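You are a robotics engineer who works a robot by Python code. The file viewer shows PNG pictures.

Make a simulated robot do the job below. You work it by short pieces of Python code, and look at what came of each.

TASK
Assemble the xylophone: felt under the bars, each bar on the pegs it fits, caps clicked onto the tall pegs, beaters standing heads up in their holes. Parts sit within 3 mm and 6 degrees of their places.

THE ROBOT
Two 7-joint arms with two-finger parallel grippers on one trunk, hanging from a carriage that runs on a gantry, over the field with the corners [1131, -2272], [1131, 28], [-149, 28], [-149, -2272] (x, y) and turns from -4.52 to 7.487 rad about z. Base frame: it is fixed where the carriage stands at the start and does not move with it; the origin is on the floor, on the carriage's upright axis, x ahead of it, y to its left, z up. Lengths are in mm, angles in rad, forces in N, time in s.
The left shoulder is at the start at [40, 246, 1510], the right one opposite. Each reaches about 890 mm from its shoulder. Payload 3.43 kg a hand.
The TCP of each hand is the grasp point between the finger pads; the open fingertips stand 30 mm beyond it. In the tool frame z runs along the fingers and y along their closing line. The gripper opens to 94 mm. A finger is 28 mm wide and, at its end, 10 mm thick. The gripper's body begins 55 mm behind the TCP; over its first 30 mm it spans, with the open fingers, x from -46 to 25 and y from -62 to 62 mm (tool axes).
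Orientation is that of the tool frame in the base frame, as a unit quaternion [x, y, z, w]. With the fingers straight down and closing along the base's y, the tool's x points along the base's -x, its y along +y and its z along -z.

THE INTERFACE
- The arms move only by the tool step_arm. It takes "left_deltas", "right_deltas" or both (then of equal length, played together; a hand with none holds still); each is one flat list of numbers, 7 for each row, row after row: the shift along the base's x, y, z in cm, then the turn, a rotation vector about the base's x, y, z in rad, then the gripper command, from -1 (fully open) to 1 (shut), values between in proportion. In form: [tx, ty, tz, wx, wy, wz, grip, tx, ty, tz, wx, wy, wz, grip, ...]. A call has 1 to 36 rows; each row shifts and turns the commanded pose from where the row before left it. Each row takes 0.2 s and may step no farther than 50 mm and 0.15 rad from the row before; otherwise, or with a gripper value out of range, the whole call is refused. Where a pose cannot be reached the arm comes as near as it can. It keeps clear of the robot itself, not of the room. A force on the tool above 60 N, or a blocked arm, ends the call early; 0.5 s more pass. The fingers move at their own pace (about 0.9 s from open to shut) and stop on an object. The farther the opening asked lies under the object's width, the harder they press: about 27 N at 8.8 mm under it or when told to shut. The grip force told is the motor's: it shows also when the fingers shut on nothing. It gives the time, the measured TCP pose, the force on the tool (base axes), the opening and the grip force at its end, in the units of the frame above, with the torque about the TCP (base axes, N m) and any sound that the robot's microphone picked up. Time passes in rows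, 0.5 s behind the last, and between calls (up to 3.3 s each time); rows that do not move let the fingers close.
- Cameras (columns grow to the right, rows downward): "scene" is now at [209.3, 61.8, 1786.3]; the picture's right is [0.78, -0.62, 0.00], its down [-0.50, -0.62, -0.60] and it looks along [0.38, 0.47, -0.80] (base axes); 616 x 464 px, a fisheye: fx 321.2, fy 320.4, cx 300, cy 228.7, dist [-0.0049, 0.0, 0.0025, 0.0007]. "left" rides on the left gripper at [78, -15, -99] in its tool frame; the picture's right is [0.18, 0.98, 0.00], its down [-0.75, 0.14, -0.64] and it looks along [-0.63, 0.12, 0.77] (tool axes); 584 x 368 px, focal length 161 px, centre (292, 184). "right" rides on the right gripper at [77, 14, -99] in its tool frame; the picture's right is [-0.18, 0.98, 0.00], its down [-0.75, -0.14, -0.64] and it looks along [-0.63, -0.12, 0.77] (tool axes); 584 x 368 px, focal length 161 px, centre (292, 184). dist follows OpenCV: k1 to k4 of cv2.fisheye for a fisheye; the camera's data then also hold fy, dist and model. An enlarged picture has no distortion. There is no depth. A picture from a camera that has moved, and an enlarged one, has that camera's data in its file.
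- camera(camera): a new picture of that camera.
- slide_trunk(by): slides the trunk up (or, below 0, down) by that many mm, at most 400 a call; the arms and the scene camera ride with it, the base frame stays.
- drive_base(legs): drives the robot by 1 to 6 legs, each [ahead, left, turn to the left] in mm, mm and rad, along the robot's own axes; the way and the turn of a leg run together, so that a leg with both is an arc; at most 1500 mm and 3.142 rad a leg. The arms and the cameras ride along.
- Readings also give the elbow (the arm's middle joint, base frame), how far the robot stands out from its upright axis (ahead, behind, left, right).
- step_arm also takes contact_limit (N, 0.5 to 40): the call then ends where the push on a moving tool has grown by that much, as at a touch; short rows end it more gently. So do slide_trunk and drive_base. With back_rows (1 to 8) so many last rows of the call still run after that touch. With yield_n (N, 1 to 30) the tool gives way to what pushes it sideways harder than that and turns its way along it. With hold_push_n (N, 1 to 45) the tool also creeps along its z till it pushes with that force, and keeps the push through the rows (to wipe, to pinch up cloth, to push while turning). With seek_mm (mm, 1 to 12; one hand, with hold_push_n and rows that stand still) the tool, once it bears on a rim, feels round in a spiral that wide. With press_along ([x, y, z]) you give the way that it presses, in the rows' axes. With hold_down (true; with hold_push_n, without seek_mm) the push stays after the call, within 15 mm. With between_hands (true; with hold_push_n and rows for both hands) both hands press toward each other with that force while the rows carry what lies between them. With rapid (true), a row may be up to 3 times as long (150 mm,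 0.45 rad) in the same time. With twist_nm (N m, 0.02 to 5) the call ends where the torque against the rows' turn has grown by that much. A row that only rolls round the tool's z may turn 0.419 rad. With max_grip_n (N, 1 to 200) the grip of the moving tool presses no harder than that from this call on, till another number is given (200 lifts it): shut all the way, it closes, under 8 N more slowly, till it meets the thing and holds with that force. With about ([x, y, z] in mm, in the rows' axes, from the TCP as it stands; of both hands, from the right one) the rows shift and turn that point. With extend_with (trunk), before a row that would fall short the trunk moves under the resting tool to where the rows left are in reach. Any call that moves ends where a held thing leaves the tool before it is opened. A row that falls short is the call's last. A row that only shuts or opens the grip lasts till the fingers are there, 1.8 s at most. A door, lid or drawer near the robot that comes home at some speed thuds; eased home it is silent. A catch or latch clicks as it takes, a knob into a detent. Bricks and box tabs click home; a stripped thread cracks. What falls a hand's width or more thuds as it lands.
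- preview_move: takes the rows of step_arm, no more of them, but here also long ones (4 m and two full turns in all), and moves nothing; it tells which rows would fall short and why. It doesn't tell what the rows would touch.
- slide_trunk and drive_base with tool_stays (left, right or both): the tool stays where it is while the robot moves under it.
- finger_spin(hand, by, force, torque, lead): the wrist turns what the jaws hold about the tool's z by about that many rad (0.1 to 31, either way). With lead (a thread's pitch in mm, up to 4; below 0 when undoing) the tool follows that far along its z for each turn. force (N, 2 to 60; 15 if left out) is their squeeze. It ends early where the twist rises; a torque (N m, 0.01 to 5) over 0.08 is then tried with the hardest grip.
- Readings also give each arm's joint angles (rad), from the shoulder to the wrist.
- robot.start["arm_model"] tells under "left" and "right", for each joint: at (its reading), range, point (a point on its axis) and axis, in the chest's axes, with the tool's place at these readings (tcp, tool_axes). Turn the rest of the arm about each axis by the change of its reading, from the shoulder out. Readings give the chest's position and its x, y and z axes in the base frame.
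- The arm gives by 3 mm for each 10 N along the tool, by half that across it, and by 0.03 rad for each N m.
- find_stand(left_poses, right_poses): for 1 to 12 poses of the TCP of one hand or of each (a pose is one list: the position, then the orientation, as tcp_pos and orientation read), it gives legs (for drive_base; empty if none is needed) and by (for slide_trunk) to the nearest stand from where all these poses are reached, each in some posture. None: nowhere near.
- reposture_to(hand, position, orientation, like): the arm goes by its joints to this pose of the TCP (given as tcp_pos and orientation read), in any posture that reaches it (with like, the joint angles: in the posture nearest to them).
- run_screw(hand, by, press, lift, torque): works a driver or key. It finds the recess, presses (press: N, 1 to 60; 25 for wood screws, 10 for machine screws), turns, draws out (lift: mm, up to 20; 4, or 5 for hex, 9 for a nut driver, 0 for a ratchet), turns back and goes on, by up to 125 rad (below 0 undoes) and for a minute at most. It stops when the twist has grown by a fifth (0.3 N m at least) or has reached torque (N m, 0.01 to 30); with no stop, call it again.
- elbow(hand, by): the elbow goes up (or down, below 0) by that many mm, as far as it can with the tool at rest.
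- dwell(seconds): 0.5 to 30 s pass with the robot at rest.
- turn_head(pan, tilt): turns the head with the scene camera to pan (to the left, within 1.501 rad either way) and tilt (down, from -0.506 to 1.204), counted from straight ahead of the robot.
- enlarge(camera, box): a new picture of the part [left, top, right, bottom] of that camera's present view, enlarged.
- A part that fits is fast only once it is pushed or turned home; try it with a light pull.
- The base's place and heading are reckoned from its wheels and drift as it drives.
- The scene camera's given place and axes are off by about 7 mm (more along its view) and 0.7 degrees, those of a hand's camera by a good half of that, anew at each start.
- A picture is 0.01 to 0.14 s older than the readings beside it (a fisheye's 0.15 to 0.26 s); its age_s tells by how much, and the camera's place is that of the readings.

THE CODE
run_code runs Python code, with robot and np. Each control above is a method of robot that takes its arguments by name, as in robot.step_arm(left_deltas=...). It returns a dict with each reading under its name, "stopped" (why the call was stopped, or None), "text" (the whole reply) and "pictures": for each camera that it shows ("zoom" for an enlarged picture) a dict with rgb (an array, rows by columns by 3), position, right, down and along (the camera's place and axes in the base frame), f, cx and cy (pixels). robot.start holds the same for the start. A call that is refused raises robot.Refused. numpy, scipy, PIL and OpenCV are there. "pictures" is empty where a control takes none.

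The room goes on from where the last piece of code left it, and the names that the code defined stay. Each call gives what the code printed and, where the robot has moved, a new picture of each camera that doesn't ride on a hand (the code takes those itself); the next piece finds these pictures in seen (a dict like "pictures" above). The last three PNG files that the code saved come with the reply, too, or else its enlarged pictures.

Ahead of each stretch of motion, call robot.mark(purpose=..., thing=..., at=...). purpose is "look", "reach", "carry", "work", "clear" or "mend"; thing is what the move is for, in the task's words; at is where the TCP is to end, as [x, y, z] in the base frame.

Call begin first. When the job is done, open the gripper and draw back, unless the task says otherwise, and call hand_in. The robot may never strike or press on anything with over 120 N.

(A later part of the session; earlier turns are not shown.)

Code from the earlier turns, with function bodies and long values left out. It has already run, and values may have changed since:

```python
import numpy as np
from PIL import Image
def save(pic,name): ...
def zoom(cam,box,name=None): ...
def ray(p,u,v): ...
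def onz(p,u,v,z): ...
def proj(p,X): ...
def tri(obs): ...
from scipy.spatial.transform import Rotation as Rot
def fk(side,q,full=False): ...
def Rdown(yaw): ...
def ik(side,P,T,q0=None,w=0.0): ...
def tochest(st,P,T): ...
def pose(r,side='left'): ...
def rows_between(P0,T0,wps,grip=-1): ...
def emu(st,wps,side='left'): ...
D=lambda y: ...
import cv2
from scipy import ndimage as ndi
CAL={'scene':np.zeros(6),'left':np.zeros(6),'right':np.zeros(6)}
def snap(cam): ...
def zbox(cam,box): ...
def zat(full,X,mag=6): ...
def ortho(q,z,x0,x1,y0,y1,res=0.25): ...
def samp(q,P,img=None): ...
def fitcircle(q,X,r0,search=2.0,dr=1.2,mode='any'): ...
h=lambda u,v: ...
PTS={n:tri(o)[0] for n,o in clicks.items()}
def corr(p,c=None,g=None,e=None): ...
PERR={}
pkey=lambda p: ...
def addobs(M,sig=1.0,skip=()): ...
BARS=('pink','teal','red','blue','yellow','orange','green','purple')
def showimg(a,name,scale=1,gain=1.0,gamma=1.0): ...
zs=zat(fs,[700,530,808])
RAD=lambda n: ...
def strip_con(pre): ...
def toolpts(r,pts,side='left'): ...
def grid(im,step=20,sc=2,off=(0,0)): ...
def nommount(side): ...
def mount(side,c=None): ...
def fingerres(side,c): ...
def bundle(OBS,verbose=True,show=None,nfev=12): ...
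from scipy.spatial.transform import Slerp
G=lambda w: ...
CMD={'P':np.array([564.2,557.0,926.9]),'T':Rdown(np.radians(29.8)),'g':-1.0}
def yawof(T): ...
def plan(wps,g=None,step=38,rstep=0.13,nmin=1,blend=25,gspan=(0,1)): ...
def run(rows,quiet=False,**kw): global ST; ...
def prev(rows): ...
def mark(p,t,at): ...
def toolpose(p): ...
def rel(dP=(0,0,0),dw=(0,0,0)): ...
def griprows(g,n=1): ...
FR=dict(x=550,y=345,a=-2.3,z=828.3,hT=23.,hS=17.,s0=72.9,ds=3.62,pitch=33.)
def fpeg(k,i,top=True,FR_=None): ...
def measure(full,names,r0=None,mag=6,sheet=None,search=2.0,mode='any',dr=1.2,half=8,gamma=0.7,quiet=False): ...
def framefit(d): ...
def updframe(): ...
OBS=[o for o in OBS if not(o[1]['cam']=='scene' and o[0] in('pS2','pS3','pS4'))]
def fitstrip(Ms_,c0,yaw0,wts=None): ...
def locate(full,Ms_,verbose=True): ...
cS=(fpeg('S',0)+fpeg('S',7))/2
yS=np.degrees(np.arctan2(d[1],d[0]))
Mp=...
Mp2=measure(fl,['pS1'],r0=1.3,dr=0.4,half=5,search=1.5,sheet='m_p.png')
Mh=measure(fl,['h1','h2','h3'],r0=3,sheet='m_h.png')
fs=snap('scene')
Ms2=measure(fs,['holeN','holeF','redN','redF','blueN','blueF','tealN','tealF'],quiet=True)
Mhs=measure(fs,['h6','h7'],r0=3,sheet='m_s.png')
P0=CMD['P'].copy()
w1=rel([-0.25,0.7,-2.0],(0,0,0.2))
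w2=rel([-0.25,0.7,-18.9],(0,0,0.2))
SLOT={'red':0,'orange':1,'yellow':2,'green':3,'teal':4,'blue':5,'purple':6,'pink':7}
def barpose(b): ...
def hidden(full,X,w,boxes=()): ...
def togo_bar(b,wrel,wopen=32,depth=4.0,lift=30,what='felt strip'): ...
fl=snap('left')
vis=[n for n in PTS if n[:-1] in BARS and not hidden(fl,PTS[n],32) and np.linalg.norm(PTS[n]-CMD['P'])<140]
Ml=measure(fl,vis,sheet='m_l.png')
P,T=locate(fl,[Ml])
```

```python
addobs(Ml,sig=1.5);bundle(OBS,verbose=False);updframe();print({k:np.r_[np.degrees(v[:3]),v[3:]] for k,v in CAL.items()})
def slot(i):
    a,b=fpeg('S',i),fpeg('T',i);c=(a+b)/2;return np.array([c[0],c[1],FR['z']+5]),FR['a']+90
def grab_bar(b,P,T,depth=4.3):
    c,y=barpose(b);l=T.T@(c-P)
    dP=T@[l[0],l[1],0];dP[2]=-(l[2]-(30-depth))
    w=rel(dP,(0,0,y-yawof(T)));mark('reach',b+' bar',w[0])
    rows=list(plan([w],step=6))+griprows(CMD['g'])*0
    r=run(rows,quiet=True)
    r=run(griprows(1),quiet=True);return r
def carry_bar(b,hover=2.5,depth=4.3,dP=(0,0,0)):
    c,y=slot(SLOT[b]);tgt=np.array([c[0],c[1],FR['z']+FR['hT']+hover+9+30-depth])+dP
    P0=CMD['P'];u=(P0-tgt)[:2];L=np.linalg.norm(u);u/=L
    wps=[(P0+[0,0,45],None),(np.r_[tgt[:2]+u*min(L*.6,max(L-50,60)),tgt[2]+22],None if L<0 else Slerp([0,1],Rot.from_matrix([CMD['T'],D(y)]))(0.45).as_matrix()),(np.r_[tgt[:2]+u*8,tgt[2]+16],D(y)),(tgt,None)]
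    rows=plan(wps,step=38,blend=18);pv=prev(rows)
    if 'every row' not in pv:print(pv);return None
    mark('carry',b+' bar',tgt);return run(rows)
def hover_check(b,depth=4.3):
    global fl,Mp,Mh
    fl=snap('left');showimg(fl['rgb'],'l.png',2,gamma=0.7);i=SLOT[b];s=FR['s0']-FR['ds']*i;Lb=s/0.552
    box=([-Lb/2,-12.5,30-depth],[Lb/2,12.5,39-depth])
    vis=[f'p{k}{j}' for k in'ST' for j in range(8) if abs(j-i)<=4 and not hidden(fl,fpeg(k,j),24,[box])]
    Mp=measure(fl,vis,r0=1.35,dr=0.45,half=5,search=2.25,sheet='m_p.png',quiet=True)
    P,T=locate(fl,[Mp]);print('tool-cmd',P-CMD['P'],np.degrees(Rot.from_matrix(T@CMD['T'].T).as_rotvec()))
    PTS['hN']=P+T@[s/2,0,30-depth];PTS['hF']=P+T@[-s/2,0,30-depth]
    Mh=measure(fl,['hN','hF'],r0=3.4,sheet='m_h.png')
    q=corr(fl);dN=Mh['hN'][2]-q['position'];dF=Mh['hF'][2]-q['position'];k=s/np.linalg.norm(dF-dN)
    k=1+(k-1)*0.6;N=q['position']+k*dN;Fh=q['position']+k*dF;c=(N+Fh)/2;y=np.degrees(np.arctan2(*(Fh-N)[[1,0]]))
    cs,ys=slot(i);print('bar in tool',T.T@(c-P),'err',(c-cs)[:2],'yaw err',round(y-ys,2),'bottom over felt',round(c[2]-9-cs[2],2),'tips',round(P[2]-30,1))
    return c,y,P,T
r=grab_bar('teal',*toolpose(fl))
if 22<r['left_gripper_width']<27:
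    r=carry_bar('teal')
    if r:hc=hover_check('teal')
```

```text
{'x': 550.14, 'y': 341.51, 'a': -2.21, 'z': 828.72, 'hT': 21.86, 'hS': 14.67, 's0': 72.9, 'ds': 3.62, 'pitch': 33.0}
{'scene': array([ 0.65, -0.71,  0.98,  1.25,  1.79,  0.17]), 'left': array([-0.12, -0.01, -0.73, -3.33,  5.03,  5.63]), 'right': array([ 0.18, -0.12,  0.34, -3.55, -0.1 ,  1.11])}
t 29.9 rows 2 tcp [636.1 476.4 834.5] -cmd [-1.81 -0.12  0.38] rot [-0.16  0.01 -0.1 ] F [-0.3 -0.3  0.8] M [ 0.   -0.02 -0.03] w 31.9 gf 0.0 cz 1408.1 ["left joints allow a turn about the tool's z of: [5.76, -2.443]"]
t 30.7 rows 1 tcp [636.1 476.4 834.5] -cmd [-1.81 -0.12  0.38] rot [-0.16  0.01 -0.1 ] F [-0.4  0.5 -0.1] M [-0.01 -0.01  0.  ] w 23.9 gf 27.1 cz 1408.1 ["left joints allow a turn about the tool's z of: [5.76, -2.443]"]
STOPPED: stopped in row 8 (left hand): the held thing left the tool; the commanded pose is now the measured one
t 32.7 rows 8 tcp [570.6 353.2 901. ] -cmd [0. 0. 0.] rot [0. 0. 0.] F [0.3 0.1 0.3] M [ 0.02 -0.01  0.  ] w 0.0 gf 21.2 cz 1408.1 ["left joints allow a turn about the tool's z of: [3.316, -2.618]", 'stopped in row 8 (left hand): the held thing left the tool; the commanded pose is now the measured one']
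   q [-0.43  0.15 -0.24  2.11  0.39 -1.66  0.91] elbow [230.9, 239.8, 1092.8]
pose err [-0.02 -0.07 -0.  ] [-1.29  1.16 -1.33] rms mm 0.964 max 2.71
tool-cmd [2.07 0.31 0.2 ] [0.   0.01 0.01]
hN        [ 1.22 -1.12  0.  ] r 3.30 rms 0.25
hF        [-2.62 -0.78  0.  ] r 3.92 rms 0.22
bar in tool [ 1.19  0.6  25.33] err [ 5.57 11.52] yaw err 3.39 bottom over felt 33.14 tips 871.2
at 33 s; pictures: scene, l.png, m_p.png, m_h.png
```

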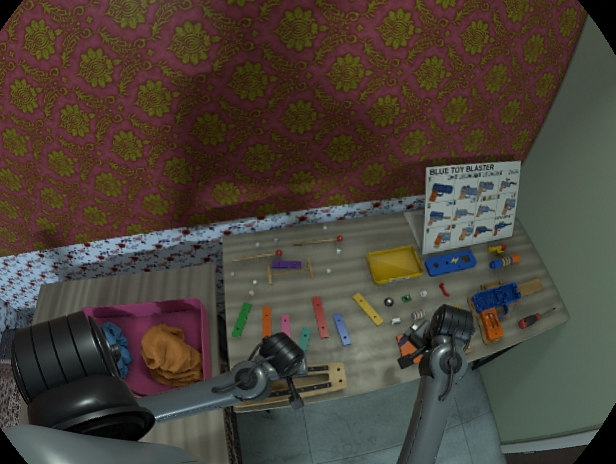

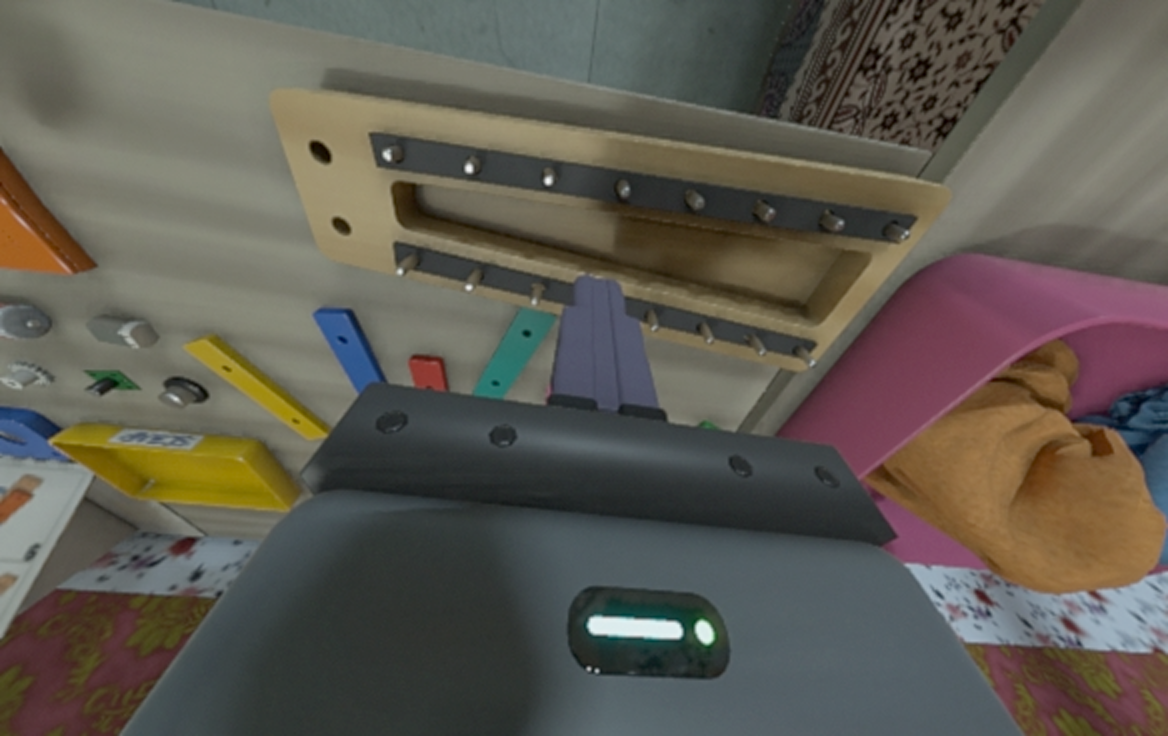

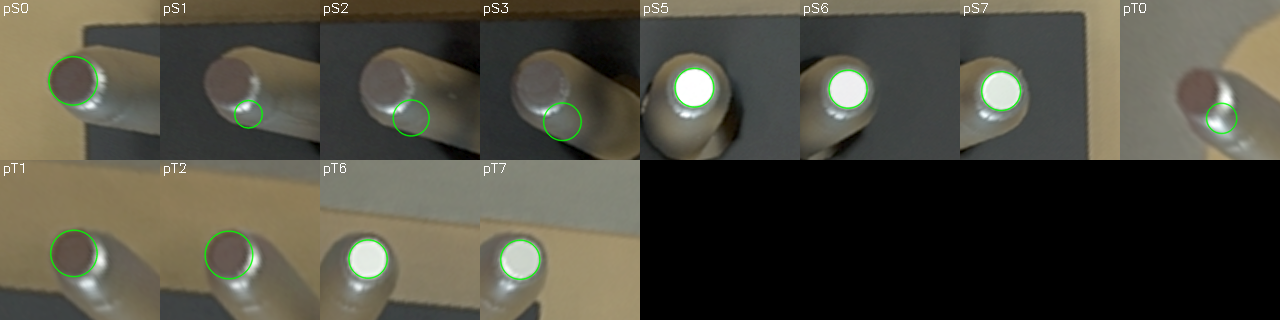

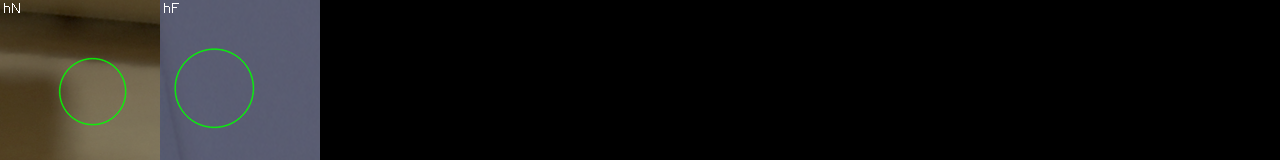

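```python
def fitpeg(q,X,search=2.0):
    ang=np.linspace(0,2*np.pi,32,endpoint=False);dirs=np.c_[np.cos(ang),np.sin(ang),0*ang]
    im=ndi.gaussian_filter(255*(q['rgb']/255.)**0.6,(0.6,0.6,0))
    g=np.arange(-search,search+.01,0.1);C=X+np.array([[a,b,0] for a in g for b in g])
    I=np.concatenate([samp(q,C[:,None,:]+dirs[None,::2]*rr,im) for rr in(0.3,0.6,0.85)],1);m=I.mean(1,keepdims=True)
    sd=np.sqrt(((I-m)**2).sum(-1).mean(1))
    E=np.max([np.linalg.norm(samp(q,C[:,None,:]+dirs[None]*rr,im)-m,axis=-1) for rr in(1.3,1.5,1.7)],0)
    sc=(np.log(E+3).mean(1)-np.log(sd+3))
    if np.isnan(sc).all():return None
    sc=np.nan_to_num(sc,nan=-9);w=np.exp((sc-sc.max())/0.06);c=(C*w[:,None]).sum(0)/w.sum()
    return c,sc.max(),np.sqrt((((C-c)**2).sum(1)*w).sum()/w.sum())
def measpegs(full,names,sheet='m_p.png',search=2.0):
    out={};tiles=[];half=5;k=16
    for n in names:
        X=PTS[n];u,v=proj(corr(full),X)[0];H,W=full['rgb'].shape[:2]
        if not(6<u<W-6 and 6<v<H-6):continue
        z=zat(full,X);q=corr(z);f=fitpeg(q,X,search)
        if f is None:continue
        c,sc,sp=f;ok=sc>0.9 and sp<0.35
        t=cv2.resize(ortho(q,X[2],X[0]-half,X[0]+half,X[1]-half,X[1]+half,1/k),(160,160));t=np.clip(255*(t/255.)**0.7,0,255).astype(np.uint8)
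        cv2.circle(t,(int((c[0]-X[0]+half)*k*16),int((X[1]+half-c[1])*k*16)),int(1.2*k*16),(0,255,0) if ok else(255,0,0),1,cv2.LINE_AA,4)
        cv2.putText(t,f'{n} {sc:.1f} {sp:.2f}',(2,12),0,0.45,(255,255,255));tiles.append(t)
        if ok:out[n]=(z,proj(q,c)[0],c,1.2,sp)
    while len(tiles)%8:tiles.append(0*tiles[0])
    if sheet and tiles:Image.fromarray(np.vstack([np.hstack(tiles[i:i+8]) for i in range(0,len(tiles),8)])).save(sheet)
    return out
PERR.pop(pkey(fl),None)
vis=[f'p{k}{j}' for k in'ST' for j in range(8) if not hidden(fl,fpeg(k,j),0)]
Mp=measpegs(fl,vis);Ml=measure(fl,['holeN','holeF','blueN','yellowN','yellowF'],quiet=True)
P,T=locate(fl,[Mp,Ml]);print(P,P-CMD['P'])
for n,v in {**Mp,**Ml}.items():print(n,onz(corr(v[0]),*v[1],PTS[n][2])-PTS[n],end=' ')
fs=snap('scene');zs=zat(fs,[640,480,808]);showimg(ortho(corr(zs),807.9,500,780,370,600,0.25),'a.png')
PTS['tealN']=onz(corr(fl),*h(527,333),807.9);PTS['tealF']=onz(corr(fl),*h(495,383),807.9)
print();Mt=measure(fl,['tealN','tealF'],sheet='m_l.png');print(PTS['tealN'],PTS['tealF'])
```

```text
pose err [-0.05  0.05 -0.13] [-1.61  0.63 -1.08] rms mm 0.172 max 0.55
[572.78 353.33 900.71] [ 2.18  0.13 -0.29]
pS0 [-0.02  0.03  0.  ] pS1 [-0.02  0.07  0.  ] pS2 [-0.14  0.07  0.  ] pS3 [-0.25  0.09  0.  ] pS4 [0.09 0.28 0.  ] pS5 [ 0.11 -0.01  0.  ] pS6 [ 0.03 -0.05  0.  ] pT0 [ 0.03 -0.06  0.  ] pT1 [ 0.04 -0.04  0.  ] pT2 [ 0.07 -0.07  0.  ] pT5 [ 0.01 -0.05  0.  ] pT6 [-0.03 -0.23  0.  ] holeN [ 0.03 -0.07  0.  ] holeF [-0.07 -0.03  0.  ] blueN [-0.46 -0.32  0.  ] yellowN [0.34 0.55 0.  ] yellowF [-0.05 -0.07  0.  ] 
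tealN     [0.43 0.16 0.  ] r 3.55 rms 0.08
tealF     [0.08 0.39 0.  ] r 3.42 rms 0.13
[608.71 416.44 807.9 ] [632.47 469.53 807.9 ]
at 33 s; pictures: m_p.png, a.png, m_l.png
```

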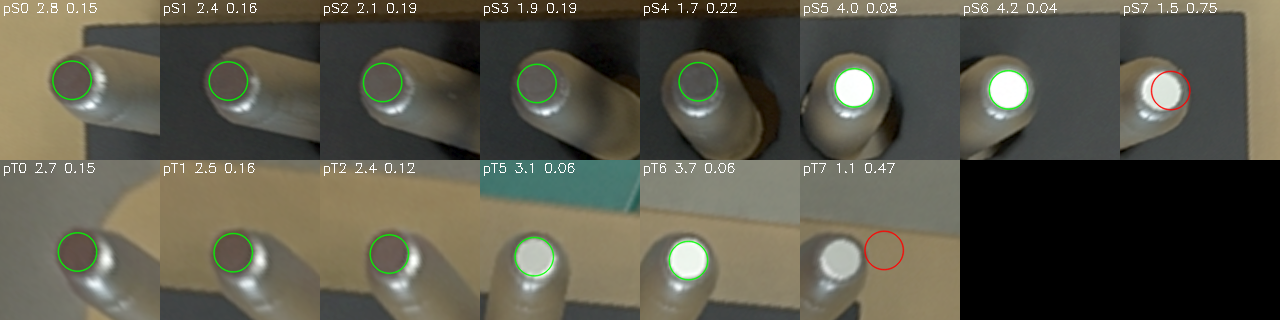

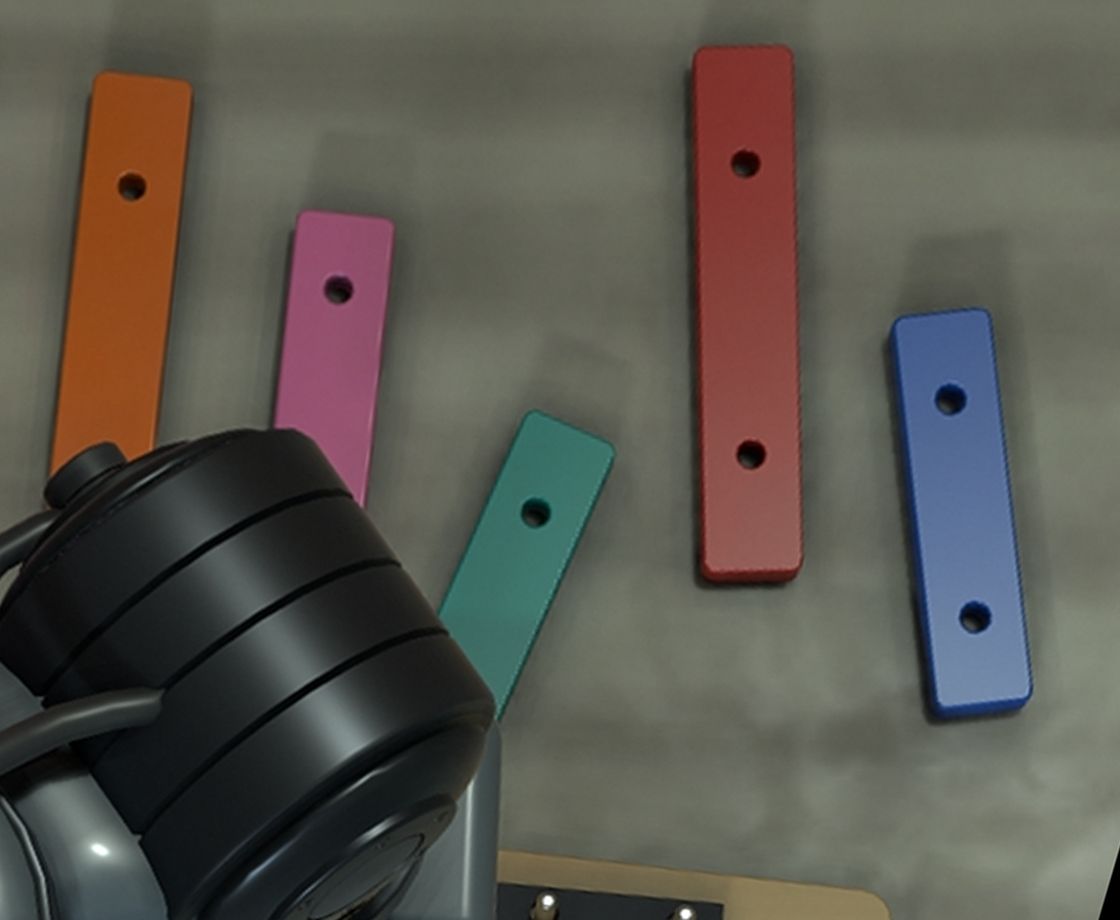

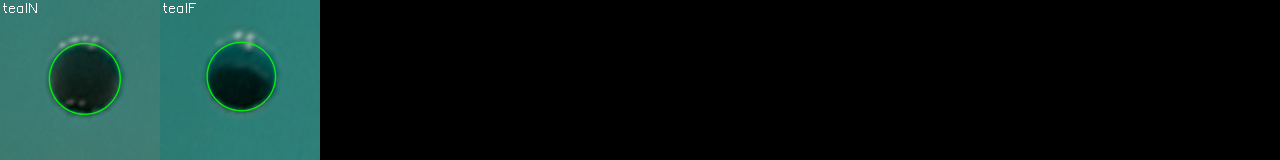

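```python
OBS=[(('tealx'+o[0][-1],)+o[1:]) if o[0] in('tealN','tealF') else o for o in OBS]
BARS=BARS+('tealx',);PTS['tealxN']=np.array([633.9,447.1,807.9]);PTS['tealxF']=np.array([642.1,505.1,807.9])
ONTABLE=set(SLOT)
Ms2=measure(fs,['redN','redF','blueN','blueF','yellowN','yellowF','pinkF','orangeF','holeN','holeF'],quiet=True);Mts=measure(fs,['tealF'],quiet=True,sheet='m_s.png')
addobs(Mp,sig=1.2);addobs(Ml,sig=1.8);addobs(Mt,sig=1.5);addobs(Ms2);addobs(Mts)
bundle(OBS,verbose=False);updframe();print({k:np.r_[np.degrees(v[:3]),v[3:]] for k,v in CAL.items()})
P,T=toolpose(fl);print(P,P-CMD['P'],barpose('teal'),np.linalg.norm(PTS['tealN']-PTS['tealF']))
CMD['P']=P.copy();CMD['T']=T.copy();CMD['g']=1.0
c,y=barpose('teal');tgt=np.array([c[0],c[1],c[2]-8+30.2])
rows=plan([(np.r_[tgt[:2]+[-3,-6],tgt[2]+62],D(y)),(tgt+[0,0,12],None)],g=G(33),step=32,blend=18,gspan=(0,0.4));print(prev(rows))
mark('mend','teal bar',tgt);r=run(rows)
def table_check(b,w=32):
    global fl,Ml
    fl=snap('left');showimg(fl['rgb'],'l.png',2,gamma=0.7)
    own=[b+'N',b+'F'];vis=[n for n in PTS if n[:-1] in ONTABLE and n not in own and not hidden(fl,PTS[n],w) and np.linalg.norm(PTS[n]-CMD['P'])<150]
    Ml=measure(fl,own+vis,sheet='m_l.png',quiet=True,search=2.5);P,T=locate(fl,[Ml])
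    print('tool-cmd',P-CMD['P'],np.degrees(Rot.from_matrix(T@CMD['T'].T).as_rotvec()),[T.T@(PTS[n]-P) for n in own],'seen',[T.T@(onz(corr(Ml[n][0]),*Ml[n][1],PTS[n][2])-P) for n in own]);return P,T
P,T=table_check('teal')
```

```text
{'x': 549.68, 'y': 341.44, 'a': -2.29, 'z': 828.68, 'hT': 21.93, 'hS': 14.96, 's0': 72.9, 'ds': 3.62, 'pitch': 33.0}
{'scene': array([ 0.63, -0.66,  0.98,  0.05,  1.78, -0.46]), 'left': array([-0.15, -0.03, -0.73, -3.29,  4.94,  5.26]), 'right': array([ 0.19, -0.14,  0.33, -3.52, -0.07,  0.78])}
[572.27 353.48 900.59] [ 1.67  0.28 -0.41] (array([620.53, 443.29, 807.96]), np.float64(66.3187940742564)) 58.518044438070405
every row is in reach
t 34.6 rows 7 tcp [619.1 442.7 844.3] -cmd [-1.43 -0.59  2.14] rot [-0.25  0.38 -0.15] F [0.5 0.2 0.1] M [-0.02  0.    0.01] w 33.4 gf 0.0 cz 1408.1 ["left joints allow a turn about the tool's z of: [4.712, -3.665]"]
   q [-0.19 -0.01  0.04  1.74  0.19 -1.56  0.41] elbow [322.2, 242.6, 1068.2]
pose err [ 0.   -0.    0.05] [ 0.54 -0.42 -0.05] rms mm 0.158 max 0.26
tool-cmd [-1.68 -0.61  0.75] [-0.32  0.42 -0.03] [array([27.74, -1.46, 35.15]), array([-30.78,  -1.43,  34.71])] seen [array([27.52, -1.39, 35.15]), array([-30.85,  -1.56,  34.71])]
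at 35 s; pictures: scene, m_s.png, l.png, m_l.png
```

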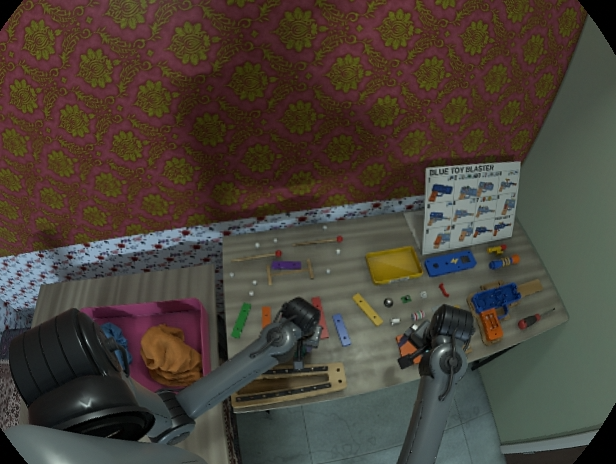

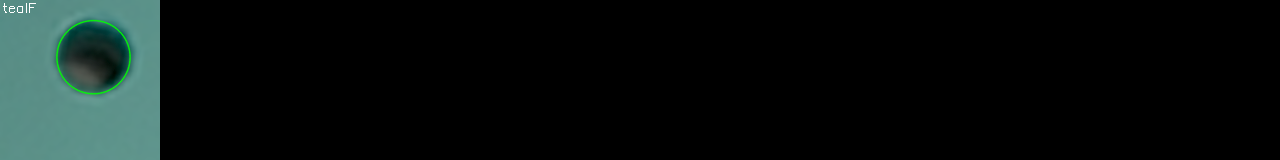

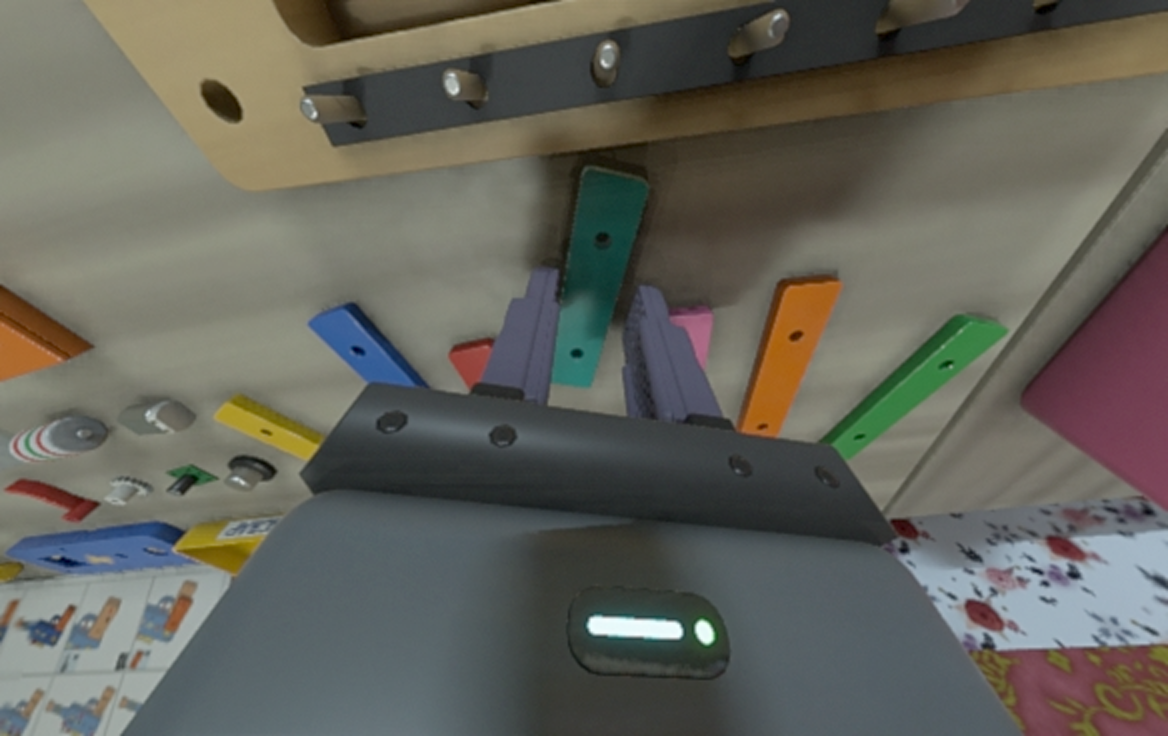

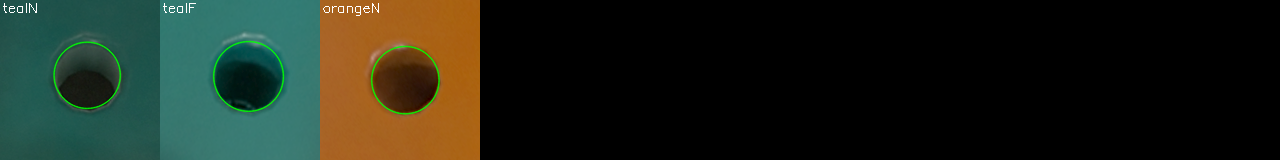

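```python
def sync(P,T,k=0.6):
    CMD['P']=CMD['P']+k*(P-CMD['P']);CMD['T']=Rot.from_rotvec(k*Rot.from_matrix(T@CMD['T'].T).as_rotvec()).as_matrix()@CMD['T']
def toward(P,T,Pt,Tt):
    "command pose that takes the located pose (P,T) to (Pt,Tt)"
    return (CMD['P']+(np.array(Pt)-P),Tt@T.T@CMD['T'])
def inhand(b,depth):
    f=snap('left');P,T=toolpose(f);s=FR['s0']-FR['ds']*SLOT[b]
    PTS['hN']=P+T@[s/2,0,30-depth];PTS['hF']=P+T@[-s/2,0,30-depth]
    M=measure(f,['hN','hF'],r0=3.4,sheet='m_h.png',quiet=True)
    print('   holes in tool',[T.T@(M[n][2]-P) for n in M],[round(M[n][4],2) for n in M])
def grab_bar(b,P,T,depth=8,purpose='reach',along=0):
    c,y=barpose(b);sync(P,T)
    w=toward(P,T,c+[0,0,30-depth]+along*np.array([np.cos(np.radians(y)),np.sin(np.radians(y)),0]),D(y));mark(purpose,b+' bar',w[0])
    mid=(w[0]+[0,0,(CMD['P'][2]-w[0][2])*0.6],w[1])
    r=run(plan([mid,w],step=6,blend=2),quiet=True,contact_limit=6)
    if r['stopped']:run([[0,0,0.06,0,0,0,CMD['g']]],quiet=True)
    r=run(griprows(1),quiet=True);inhand(b,depth);return r
def carry_bar(b,hover=2.5,depth=8,up=45,dP=(0,0,0)):
    c,y=slot(SLOT[b]);tgt=np.array([c[0],c[1],FR['z']+FR['hT']+hover+9+30-depth])+dP
    P0=CMD['P'];u=(P0-tgt)[:2];L=np.linalg.norm(u);u/=L
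    dmid=min(L-12,135);fr_=1-dmid/L
    wps=[(P0+[0,0,up],None),(np.r_[tgt[:2]+u*dmid,tgt[2]+17],Slerp([0,1],Rot.from_matrix([CMD['T'],D(y)]))(fr_).as_matrix()),(np.r_[tgt[:2]+u*8,tgt[2]+16],D(y)),(tgt,None)]
    rows=plan(wps,step=32,blend=16);pv=prev(rows)
    if 'every row' not in pv:print(pv);return None
    mark('carry',b+' bar',tgt);return run(rows)
def hover_check(b,depth=8,along=0):
    global fl,Mp,Mh
    fl=snap('left');showimg(fl['rgb'],'l.png',2,gamma=0.7);i=SLOT[b];s=FR['s0']-FR['ds']*i;Lb=s/0.552
    box=([-Lb/2+along,-12.5,30-depth],[Lb/2+along,12.5,39-depth])
    vis=[f'p{k}{j}' for k in'ST' for j in range(8) if abs(j-i)<=4 and not hidden(fl,fpeg(k,j),24,[box])]
    seed(fl);Mp=measpegs(fl,vis,search=2.2)
    P,T=locate(fl,[Mp]);print('tool-cmd',P-CMD['P'],np.degrees(Rot.from_matrix(T@CMD['T'].T).as_rotvec()))
    PTS['hN']=P+T@[s/2+along,0,30-depth];PTS['hF']=P+T@[-s/2+along,0,30-depth]
    Mh=measure(fl,['hN','hF'],r0=3.4,sheet='m_h.png',quiet=True);print('   holes in tool',[T.T@(Mh[n][2]-P) for n in Mh],[round(Mh[n][4],2) for n in Mh])
    q=corr(fl);dN=Mh['hN'][2]-q['position'];dF=Mh['hF'][2]-q['position'];k=s/np.linalg.norm(dF-dN)
    k=1+(k-1)*0.5;N=q['position']+k*dN;Fh=q['position']+k*dF;c=(N+Fh)/2;y=np.degrees(np.arctan2(*(Fh-N)[[1,0]]))
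    cs,ys=slot(i);print('bar in tool',T.T@(c-P),'err',(c-cs)[:2],'yaw err',round(y-ys,2),'bottom over felt',round(c[2]-9-cs[2],2),'tips',round(P[2]-30,1))
    return c,y,P,T
def seed(f,k=0.6):
    PERR.pop(pkey(f),None);P,T=toolpose(f);q=corr(f);PERR[pkey(f)]=np.r_[0,0,0,np.c_[q['right'],q['down'],q['along']].T@(CMD['P']-P)*k]
r=grab_bar('teal',P,T,purpose='mend')
if 22<r['left_gripper_width']<27:
    r=carry_bar('teal',up=62)
    if r and not r['stopped']:hc=hover_check('teal')
```

```text
t 35.7 rows 4 tcp [619.7 443.  829.9] -cmd [-1.5  -0.53  0.23] rot [-0.   -0.02 -0.  ] F [ 0.  -0.4 -0.5] M [ 0.02 -0.01 -0.03] w 33.4 gf 0.1 cz 1408.1 ["left joints allow a turn about the tool's z of: [5.585, -2.443]"]
t 36.7 rows 1 tcp [619.5 442.9 829.9] -cmd [-1.7  -0.63  0.23] rot [-0.   -0.02 -0.  ] F [-1.3 -0.5  0.6] M [0.02 0.02 0.03] w 24.1 gf 27.0 cz 1408.1 ["left joints allow a turn about the tool's z of: [5.585, -2.443]"]
   holes in tool [array([28.39,  0.08, 22.  ]), array([-30.12,  -0.09,  22.  ])] [0.15, 0.16]
t 38.8 rows 8 tcp [565.2 339.6 884.3] -cmd [-0.97 -1.18  0.19] rot [ 0.16 -0.17 -0.47] F [-0.4  0.1 -0.6] M [0.01 0.04 0.  ] w 24.1 gf 26.5 cz 1408.1 ["left joints allow a turn about the tool's z of: [4.014, -2.618]"]
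   q [-0.46  0.15 -0.28  2.08  0.4  -1.6   0.92] elbow [221.2, 238.8, 1094.9]
pose err [ 0.04 -0.   -0.01] [-0.89 -1.31 -0.16] rms mm 0.092 max 0.23
tool-cmd [ 0.06 -1.28 -1.19] [ 0.05 -0.16 -0.35]
   holes in tool [array([28.61,  0.02, 22.  ]), array([-30.13,  -0.04,  22.  ])] [0.2, 0.17]
bar in tool [-0.56 -0.05 21.67] err [ 0.2 -0.7] yaw err -0.4 bottom over felt 18.57 tips 852.9
at 39 s; pictures: scene, l.png, m_p.png, m_h.png
```

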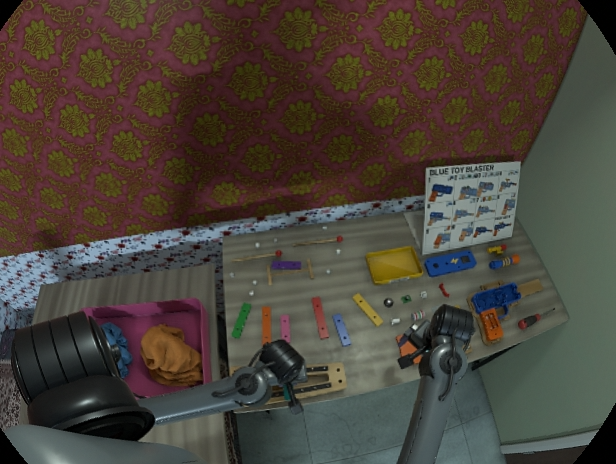

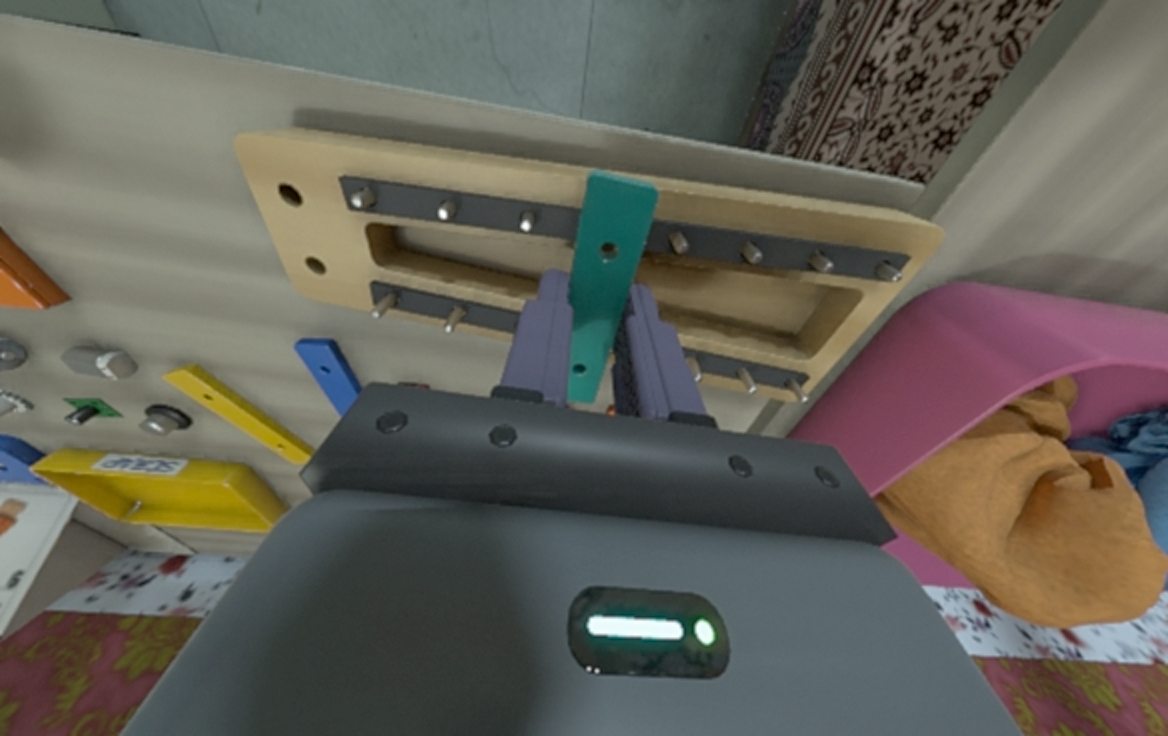

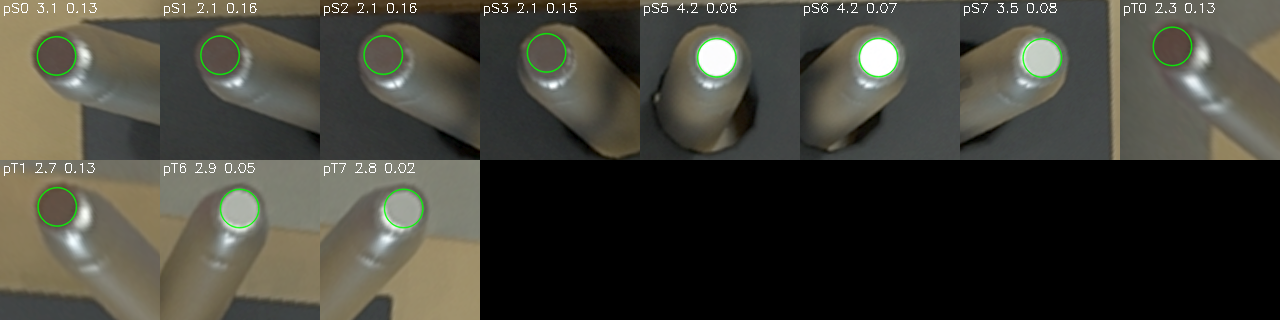

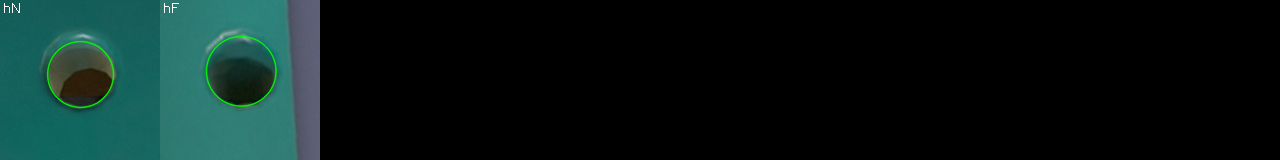

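```python
def lower_bar(b,hc,tipz=None):
    global fl
    c,y,P,T=hc;cs,ys=slot(SLOT[b]);sync(P,T)
    dz=-(c[2]-9-cs[2])-0.1 if tipz is None else tipz-(P[2]-30.3)
    Rz=Rot.from_euler('z',np.radians(ys-y)).as_matrix()
    tilt=Rot.from_matrix(D(yawof(T))@T.T).as_matrix();Rc=Rz@tilt
    d=(cs-(P+Rc@(c-P)))*[1,1,0]
    w1=(CMD['P']+d+[0,0,-1.0],Rc@CMD['T']);w2=(CMD['P']+d+[0,0,dz],w1[1]);P0=CMD['P'].copy()
    mark('carry',b+' bar',w2[0]);r=run(plan([w1,w2],step=5,blend=0.5),contact_limit=4,quiet=True)
    print('asked',round(dz,1),'went',CMD['P']-P0)
    fl=snap('left');i=SLOT[b]
    showimg(np.hstack([zat(fl,fpeg(k,i)-[0,0,4])['rgb'][50:320,120:470] for k in'ST']),'a.png',1.6,gamma=0.7)
    return r
r=lower_bar('teal',hc)
```

```text
t 40.4 rows 6 tcp [564.7 339.7 864.9] -cmd [-1.37 -1.03  0.17] rot [ 0.18 -0.39 -0.34] F [ 0.2 -0.4  0.5] M [ 0.   -0.01  0.01] w 24.1 gf 27.1 cz 1408.1 ["left joints allow a turn about the tool's z of: [5.236, -2.793]"]
asked -18.7 went [ -0.13   0.72 -18.67]
at 40 s; pictures: scene, a.png
```

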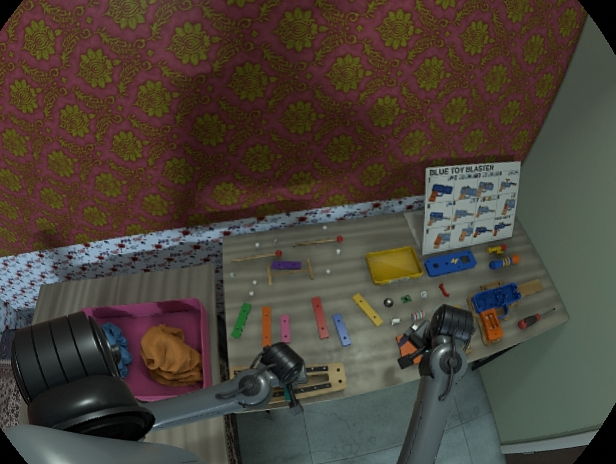

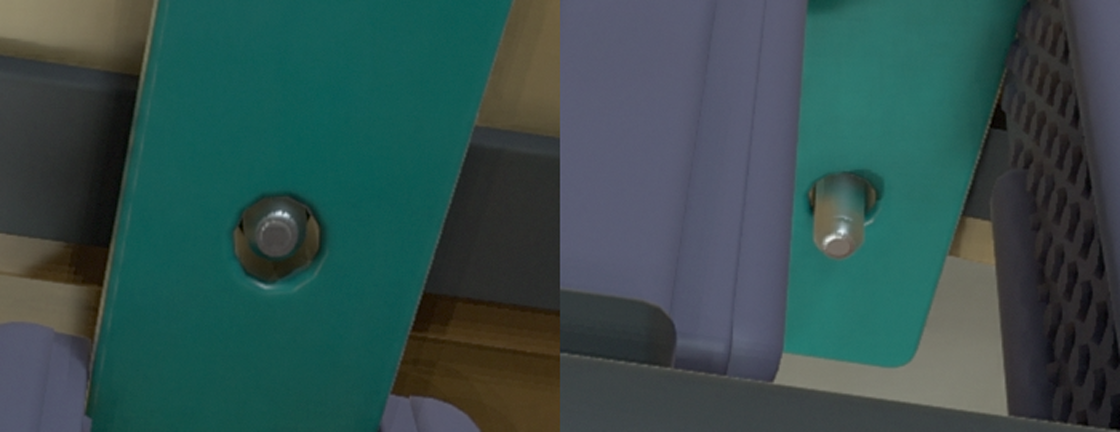

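```python
def togo_bar(b,what,wrel=32,wopen=33,lift=30,stop=12,depth=8):
    c,y=barpose(b);tgt=np.array([c[0],c[1],c[2]-depth+30])
    mark('clear',what,CMD['P']+[0,0,lift]);r=run(griprows(G(wrel)),quiet=True)
    up=np.r_[CMD['P'][:2],max(CMD['P'][2]+lift,900)];u=(up-tgt)[:2];u=u/np.linalg.norm(u)
    rows=plan([(up,None),(np.r_[tgt[:2]+u*22,tgt[2]+58],D(y)),(tgt+[0,0,stop+10],None),(tgt+[0,0,stop],None)],g=G(wopen),step=40,blend=16,gspan=(0.2,0.6))
    pv=prev(rows)
    if 'every row' not in pv:print(pv);return None
    mark('reach',b+' bar',tgt);return run(rows)
def fetch(b,what,depth=8,**kw):
    global hc
    hc=None
    r=togo_bar(b,what,depth=depth,**kw)
    if not r or r['stopped']:return
    P,T=table_check(b)
    seen_=[onz(corr(Ml[n][0]),*Ml[n][1],PTS[n][2])-PTS[n] for n in(b+'N',b+'F')]
    if max(np.linalg.norm(s) for s in seen_)>0.8 or np.linalg.norm(P-CMD['P'])>3:print('check first');return
    r=grab_bar(b,P,T,depth=depth)
    if not 22<r['left_gripper_width']<27:return
    ONTABLE.discard(b)
    r=carry_bar(b,depth=depth)
    if r and not r['stopped']:hc=hover_check(b,depth=depth)
ONTABLE.discard('teal')
fetch('red','teal bar')
```

```text
t 41.2 rows 1 tcp [564.7 339.7 864.8] -cmd [-1.37 -1.03  0.07] rot [ 0.18 -0.39 -0.34] F [ 0.8  0.2 -0.4] M [0.02 0.   0.03] w 32.0 gf 0.1 cz 1408.1 ["left joints allow a turn about the tool's z of: [5.236, -2.793]"]
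t 43.4 rows 9 tcp [685.3 520.4 842.7] -cmd [-0.35 -0.68  0.67] rot [-0.08  0.08 -0.22] F [ 0.6 -0.8  0.4] M [-0.03 -0.02  0.01] w 32.0 gf 0.1 cz 1408.1 ["left joints allow a turn about the tool's z of: [5.76, -2.618]"]
   q [ 0.11  0.    0.09  1.42  0.31 -1.54  0.66] elbow [406.9, 295.3, 1075.3]
pose err [-0.02  0.04 -0.04] [-0.77  0.2   0.03] rms mm 0.15 max 0.36
tool-cmd [-0.67 -0.05  0.45] [-0.05  0.12 -0.27] [array([36.29, -0.91, 34.46]), array([-36.43,  -0.57,  34.43])] seen [array([36.37, -0.82, 34.46]), array([-36.49,  -0.42,  34.43])]
t 44.5 rows 4 tcp [687.2 521.2 830.4] -cmd [1.29 0.1  0.55] rot [ 0.14  0.05 -0.01] F [0.2 1.  0.1] M [-0.01  0.    0.01] w 32.0 gf 0.1 cz 1408.1 ["left joints allow a turn about the tool's z of: [5.934, -2.269]"]
t 45.3 rows 1 tcp [687.2 521.2 830.4] -cmd [1.29 0.1  0.55] rot [ 0.14  0.05 -0.09] F [-0.3 -0.9 -0.4] M [-0.03  0.    0.  ] w 23.6 gf 26.9 cz 1408.1 ["left joints allow a turn about the tool's z of: [5.934, -2.269]"]
   holes in tool [array([36.19,  0.1 , 22.  ]), array([-36.69,  -0.16,  22.  ])] [0.16, 0.11]
t 49.2 rows 14 tcp [432.4 344.9 884.9] -cmd [-1.87 -1.15  0.79] rot [ 0.08 -0.24  0.34] F [0.  0.4 1. ] M [ 0.01 -0.01 -0.01] w 23.6 gf 27.0 cz 1408.0 ["left joints allow a turn about the tool's z of: [0.175, -3.491]"]
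   q [-0.75 -0.17  0.    2.23  0.89 -1.42  0.02] elbow [200.8, 106.2, 1143.2]
pose err [ 0.02  0.03 -0.03] [-0.13 -0.14  0.58] rms mm 0.059 max 0.11
tool-cmd [-0.21 -0.46 -0.95] [ 0.11 -0.26  0.44]
   holes in tool [array([36.  ,  0.09, 22.  ]), array([-36.73,  -0.13,  22.  ])] [0.19, 0.15]
bar in tool [-0.45 -0.   22.14] err [-0.09  0.03] yaw err 0.27 bottom over felt 18.34 tips 853.2
at 49 s; pictures: scene, l.png, m_p.png, m_h.png
```

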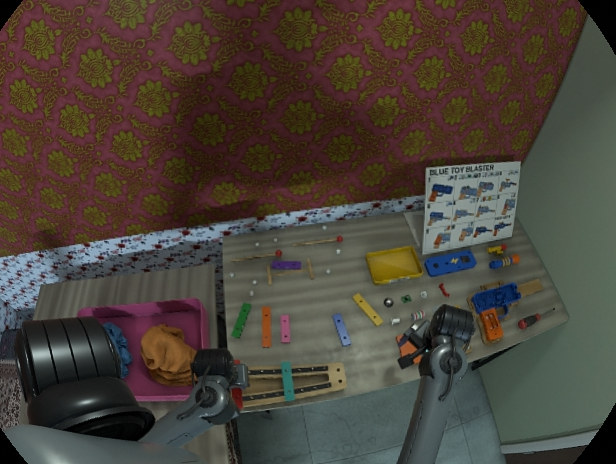

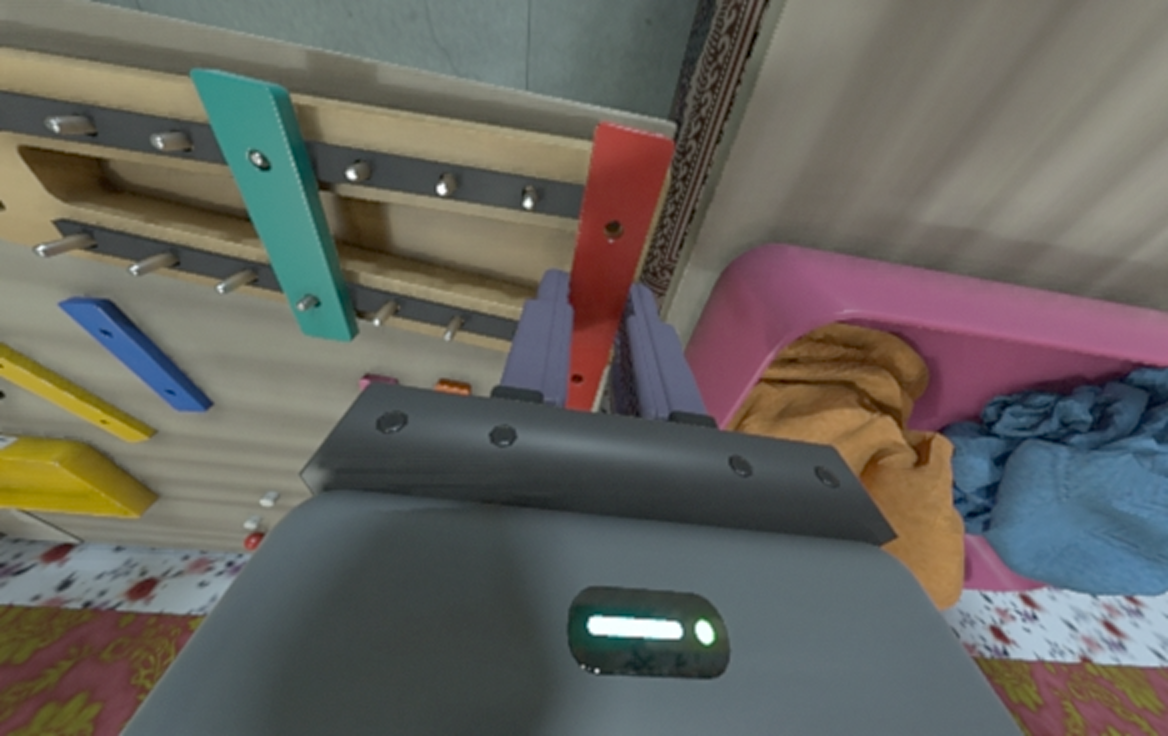

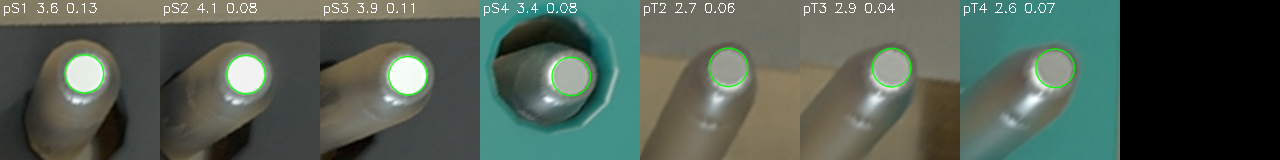

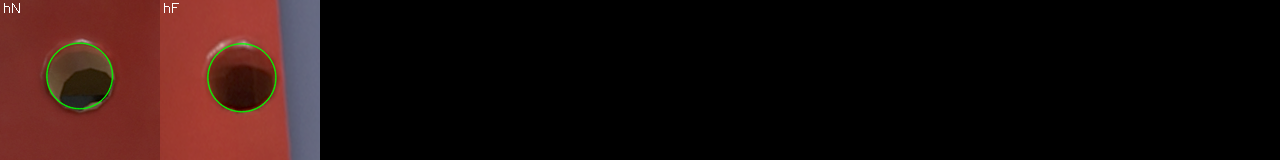

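```python
fs=snap('scene');q=corr(fs);ql=corr(fl)
for z in(800,830,860,880,900,920):
    print(z,'scene rim right edge',onz(q,206,310,z)[:2],onz(q,208,345,z)[:2],'front',onz(q,150,400,z)[:2],'| hand rim',onz(ql,*h(735,395),z)[:2],onz(ql,*h(830,305),z)[:2],onz(ql,*h(1100,345),z)[:2])
showimg(zbox('scene',[120,280,260,420])['rgb'],'s.png',1.3)
```

```text
800 scene rim right edge [347.68 595.56] [350.07 481.3 ] front [162.94 322.5 ] | hand rim [304.02 433.27] [282.27 349.01] [ 84.92 346.29]
830 scene rim right edge [355.82 581.51] [358.12 471.12] front [177.33 317.7 ] | hand rim [327.85 406.95] [309.72 336.66] [145.08 334.4 ]
860 scene rim right edge [363.95 567.46] [366.17 460.94] front [191.73 312.91] | hand rim [351.69 380.64] [337.16 324.32] [205.24 322.5 ]
880 scene rim right edge [369.37 558.09] [371.54 454.16] front [201.32 309.71] | hand rim [367.58 363.1 ] [355.45 316.09] [245.35 314.58]
900 scene rim right edge [374.8  548.72] [376.91 447.37] front [210.92 306.51] | hand rim [383.47 345.55] [373.75 307.86] [285.46 306.65]
920 scene rim right edge [380.22 539.36] [382.28 440.59] front [220.52 303.32] | hand rim [399.36 328.01] [392.04 299.63] [325.57 298.72]
at 49 s; pictures: s.png
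```

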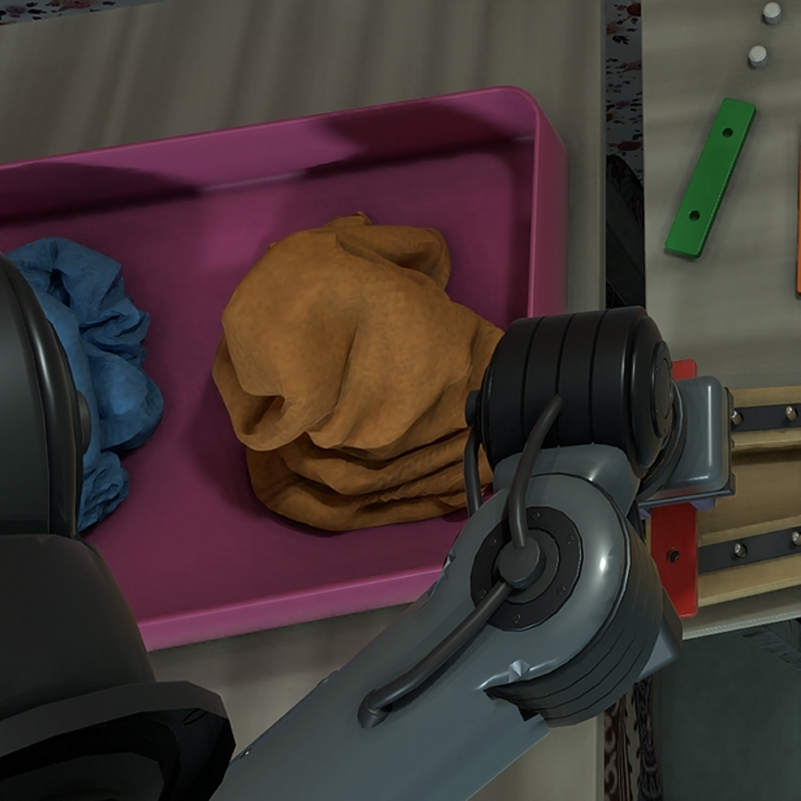

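```python
r=lower_bar('red',hc)
```

```text
STOPPED: stopped in row 4 (right hand): the arm was blocked; the commanded pose is now the measured one
t 50.4 rows 6 tcp [431.3 347.3 881.9] -cmd [0. 0. 0.] rot [0. 0. 0.] F [-0.8 -1.   0.5] M [-0.01 -0.03 -0.01] w 23.6 gf 27.5 cz 1408.0 ["left hand out of reach, approached as far as the arm can: row 3 (row 3: the arm would meet the robot's body; short by 5.0 mm and 0.0 rad)", "left joints allow a turn about the tool's z of: [1.396, -0.524]", 'the left upper arm leant on something, up to 82 N', 'hardest press of base, trunk or arm so far: 81 N', 'stops so far: 1', 'stopped in row 4 (right hand): the arm was blocked; the commanded pose is now the measured one']
asked -18.4 went [-2.85  1.52 -1.65]
at 50 s; hardest press of base, trunk or arm so far: 81 N; pictures: scene, a.png
```

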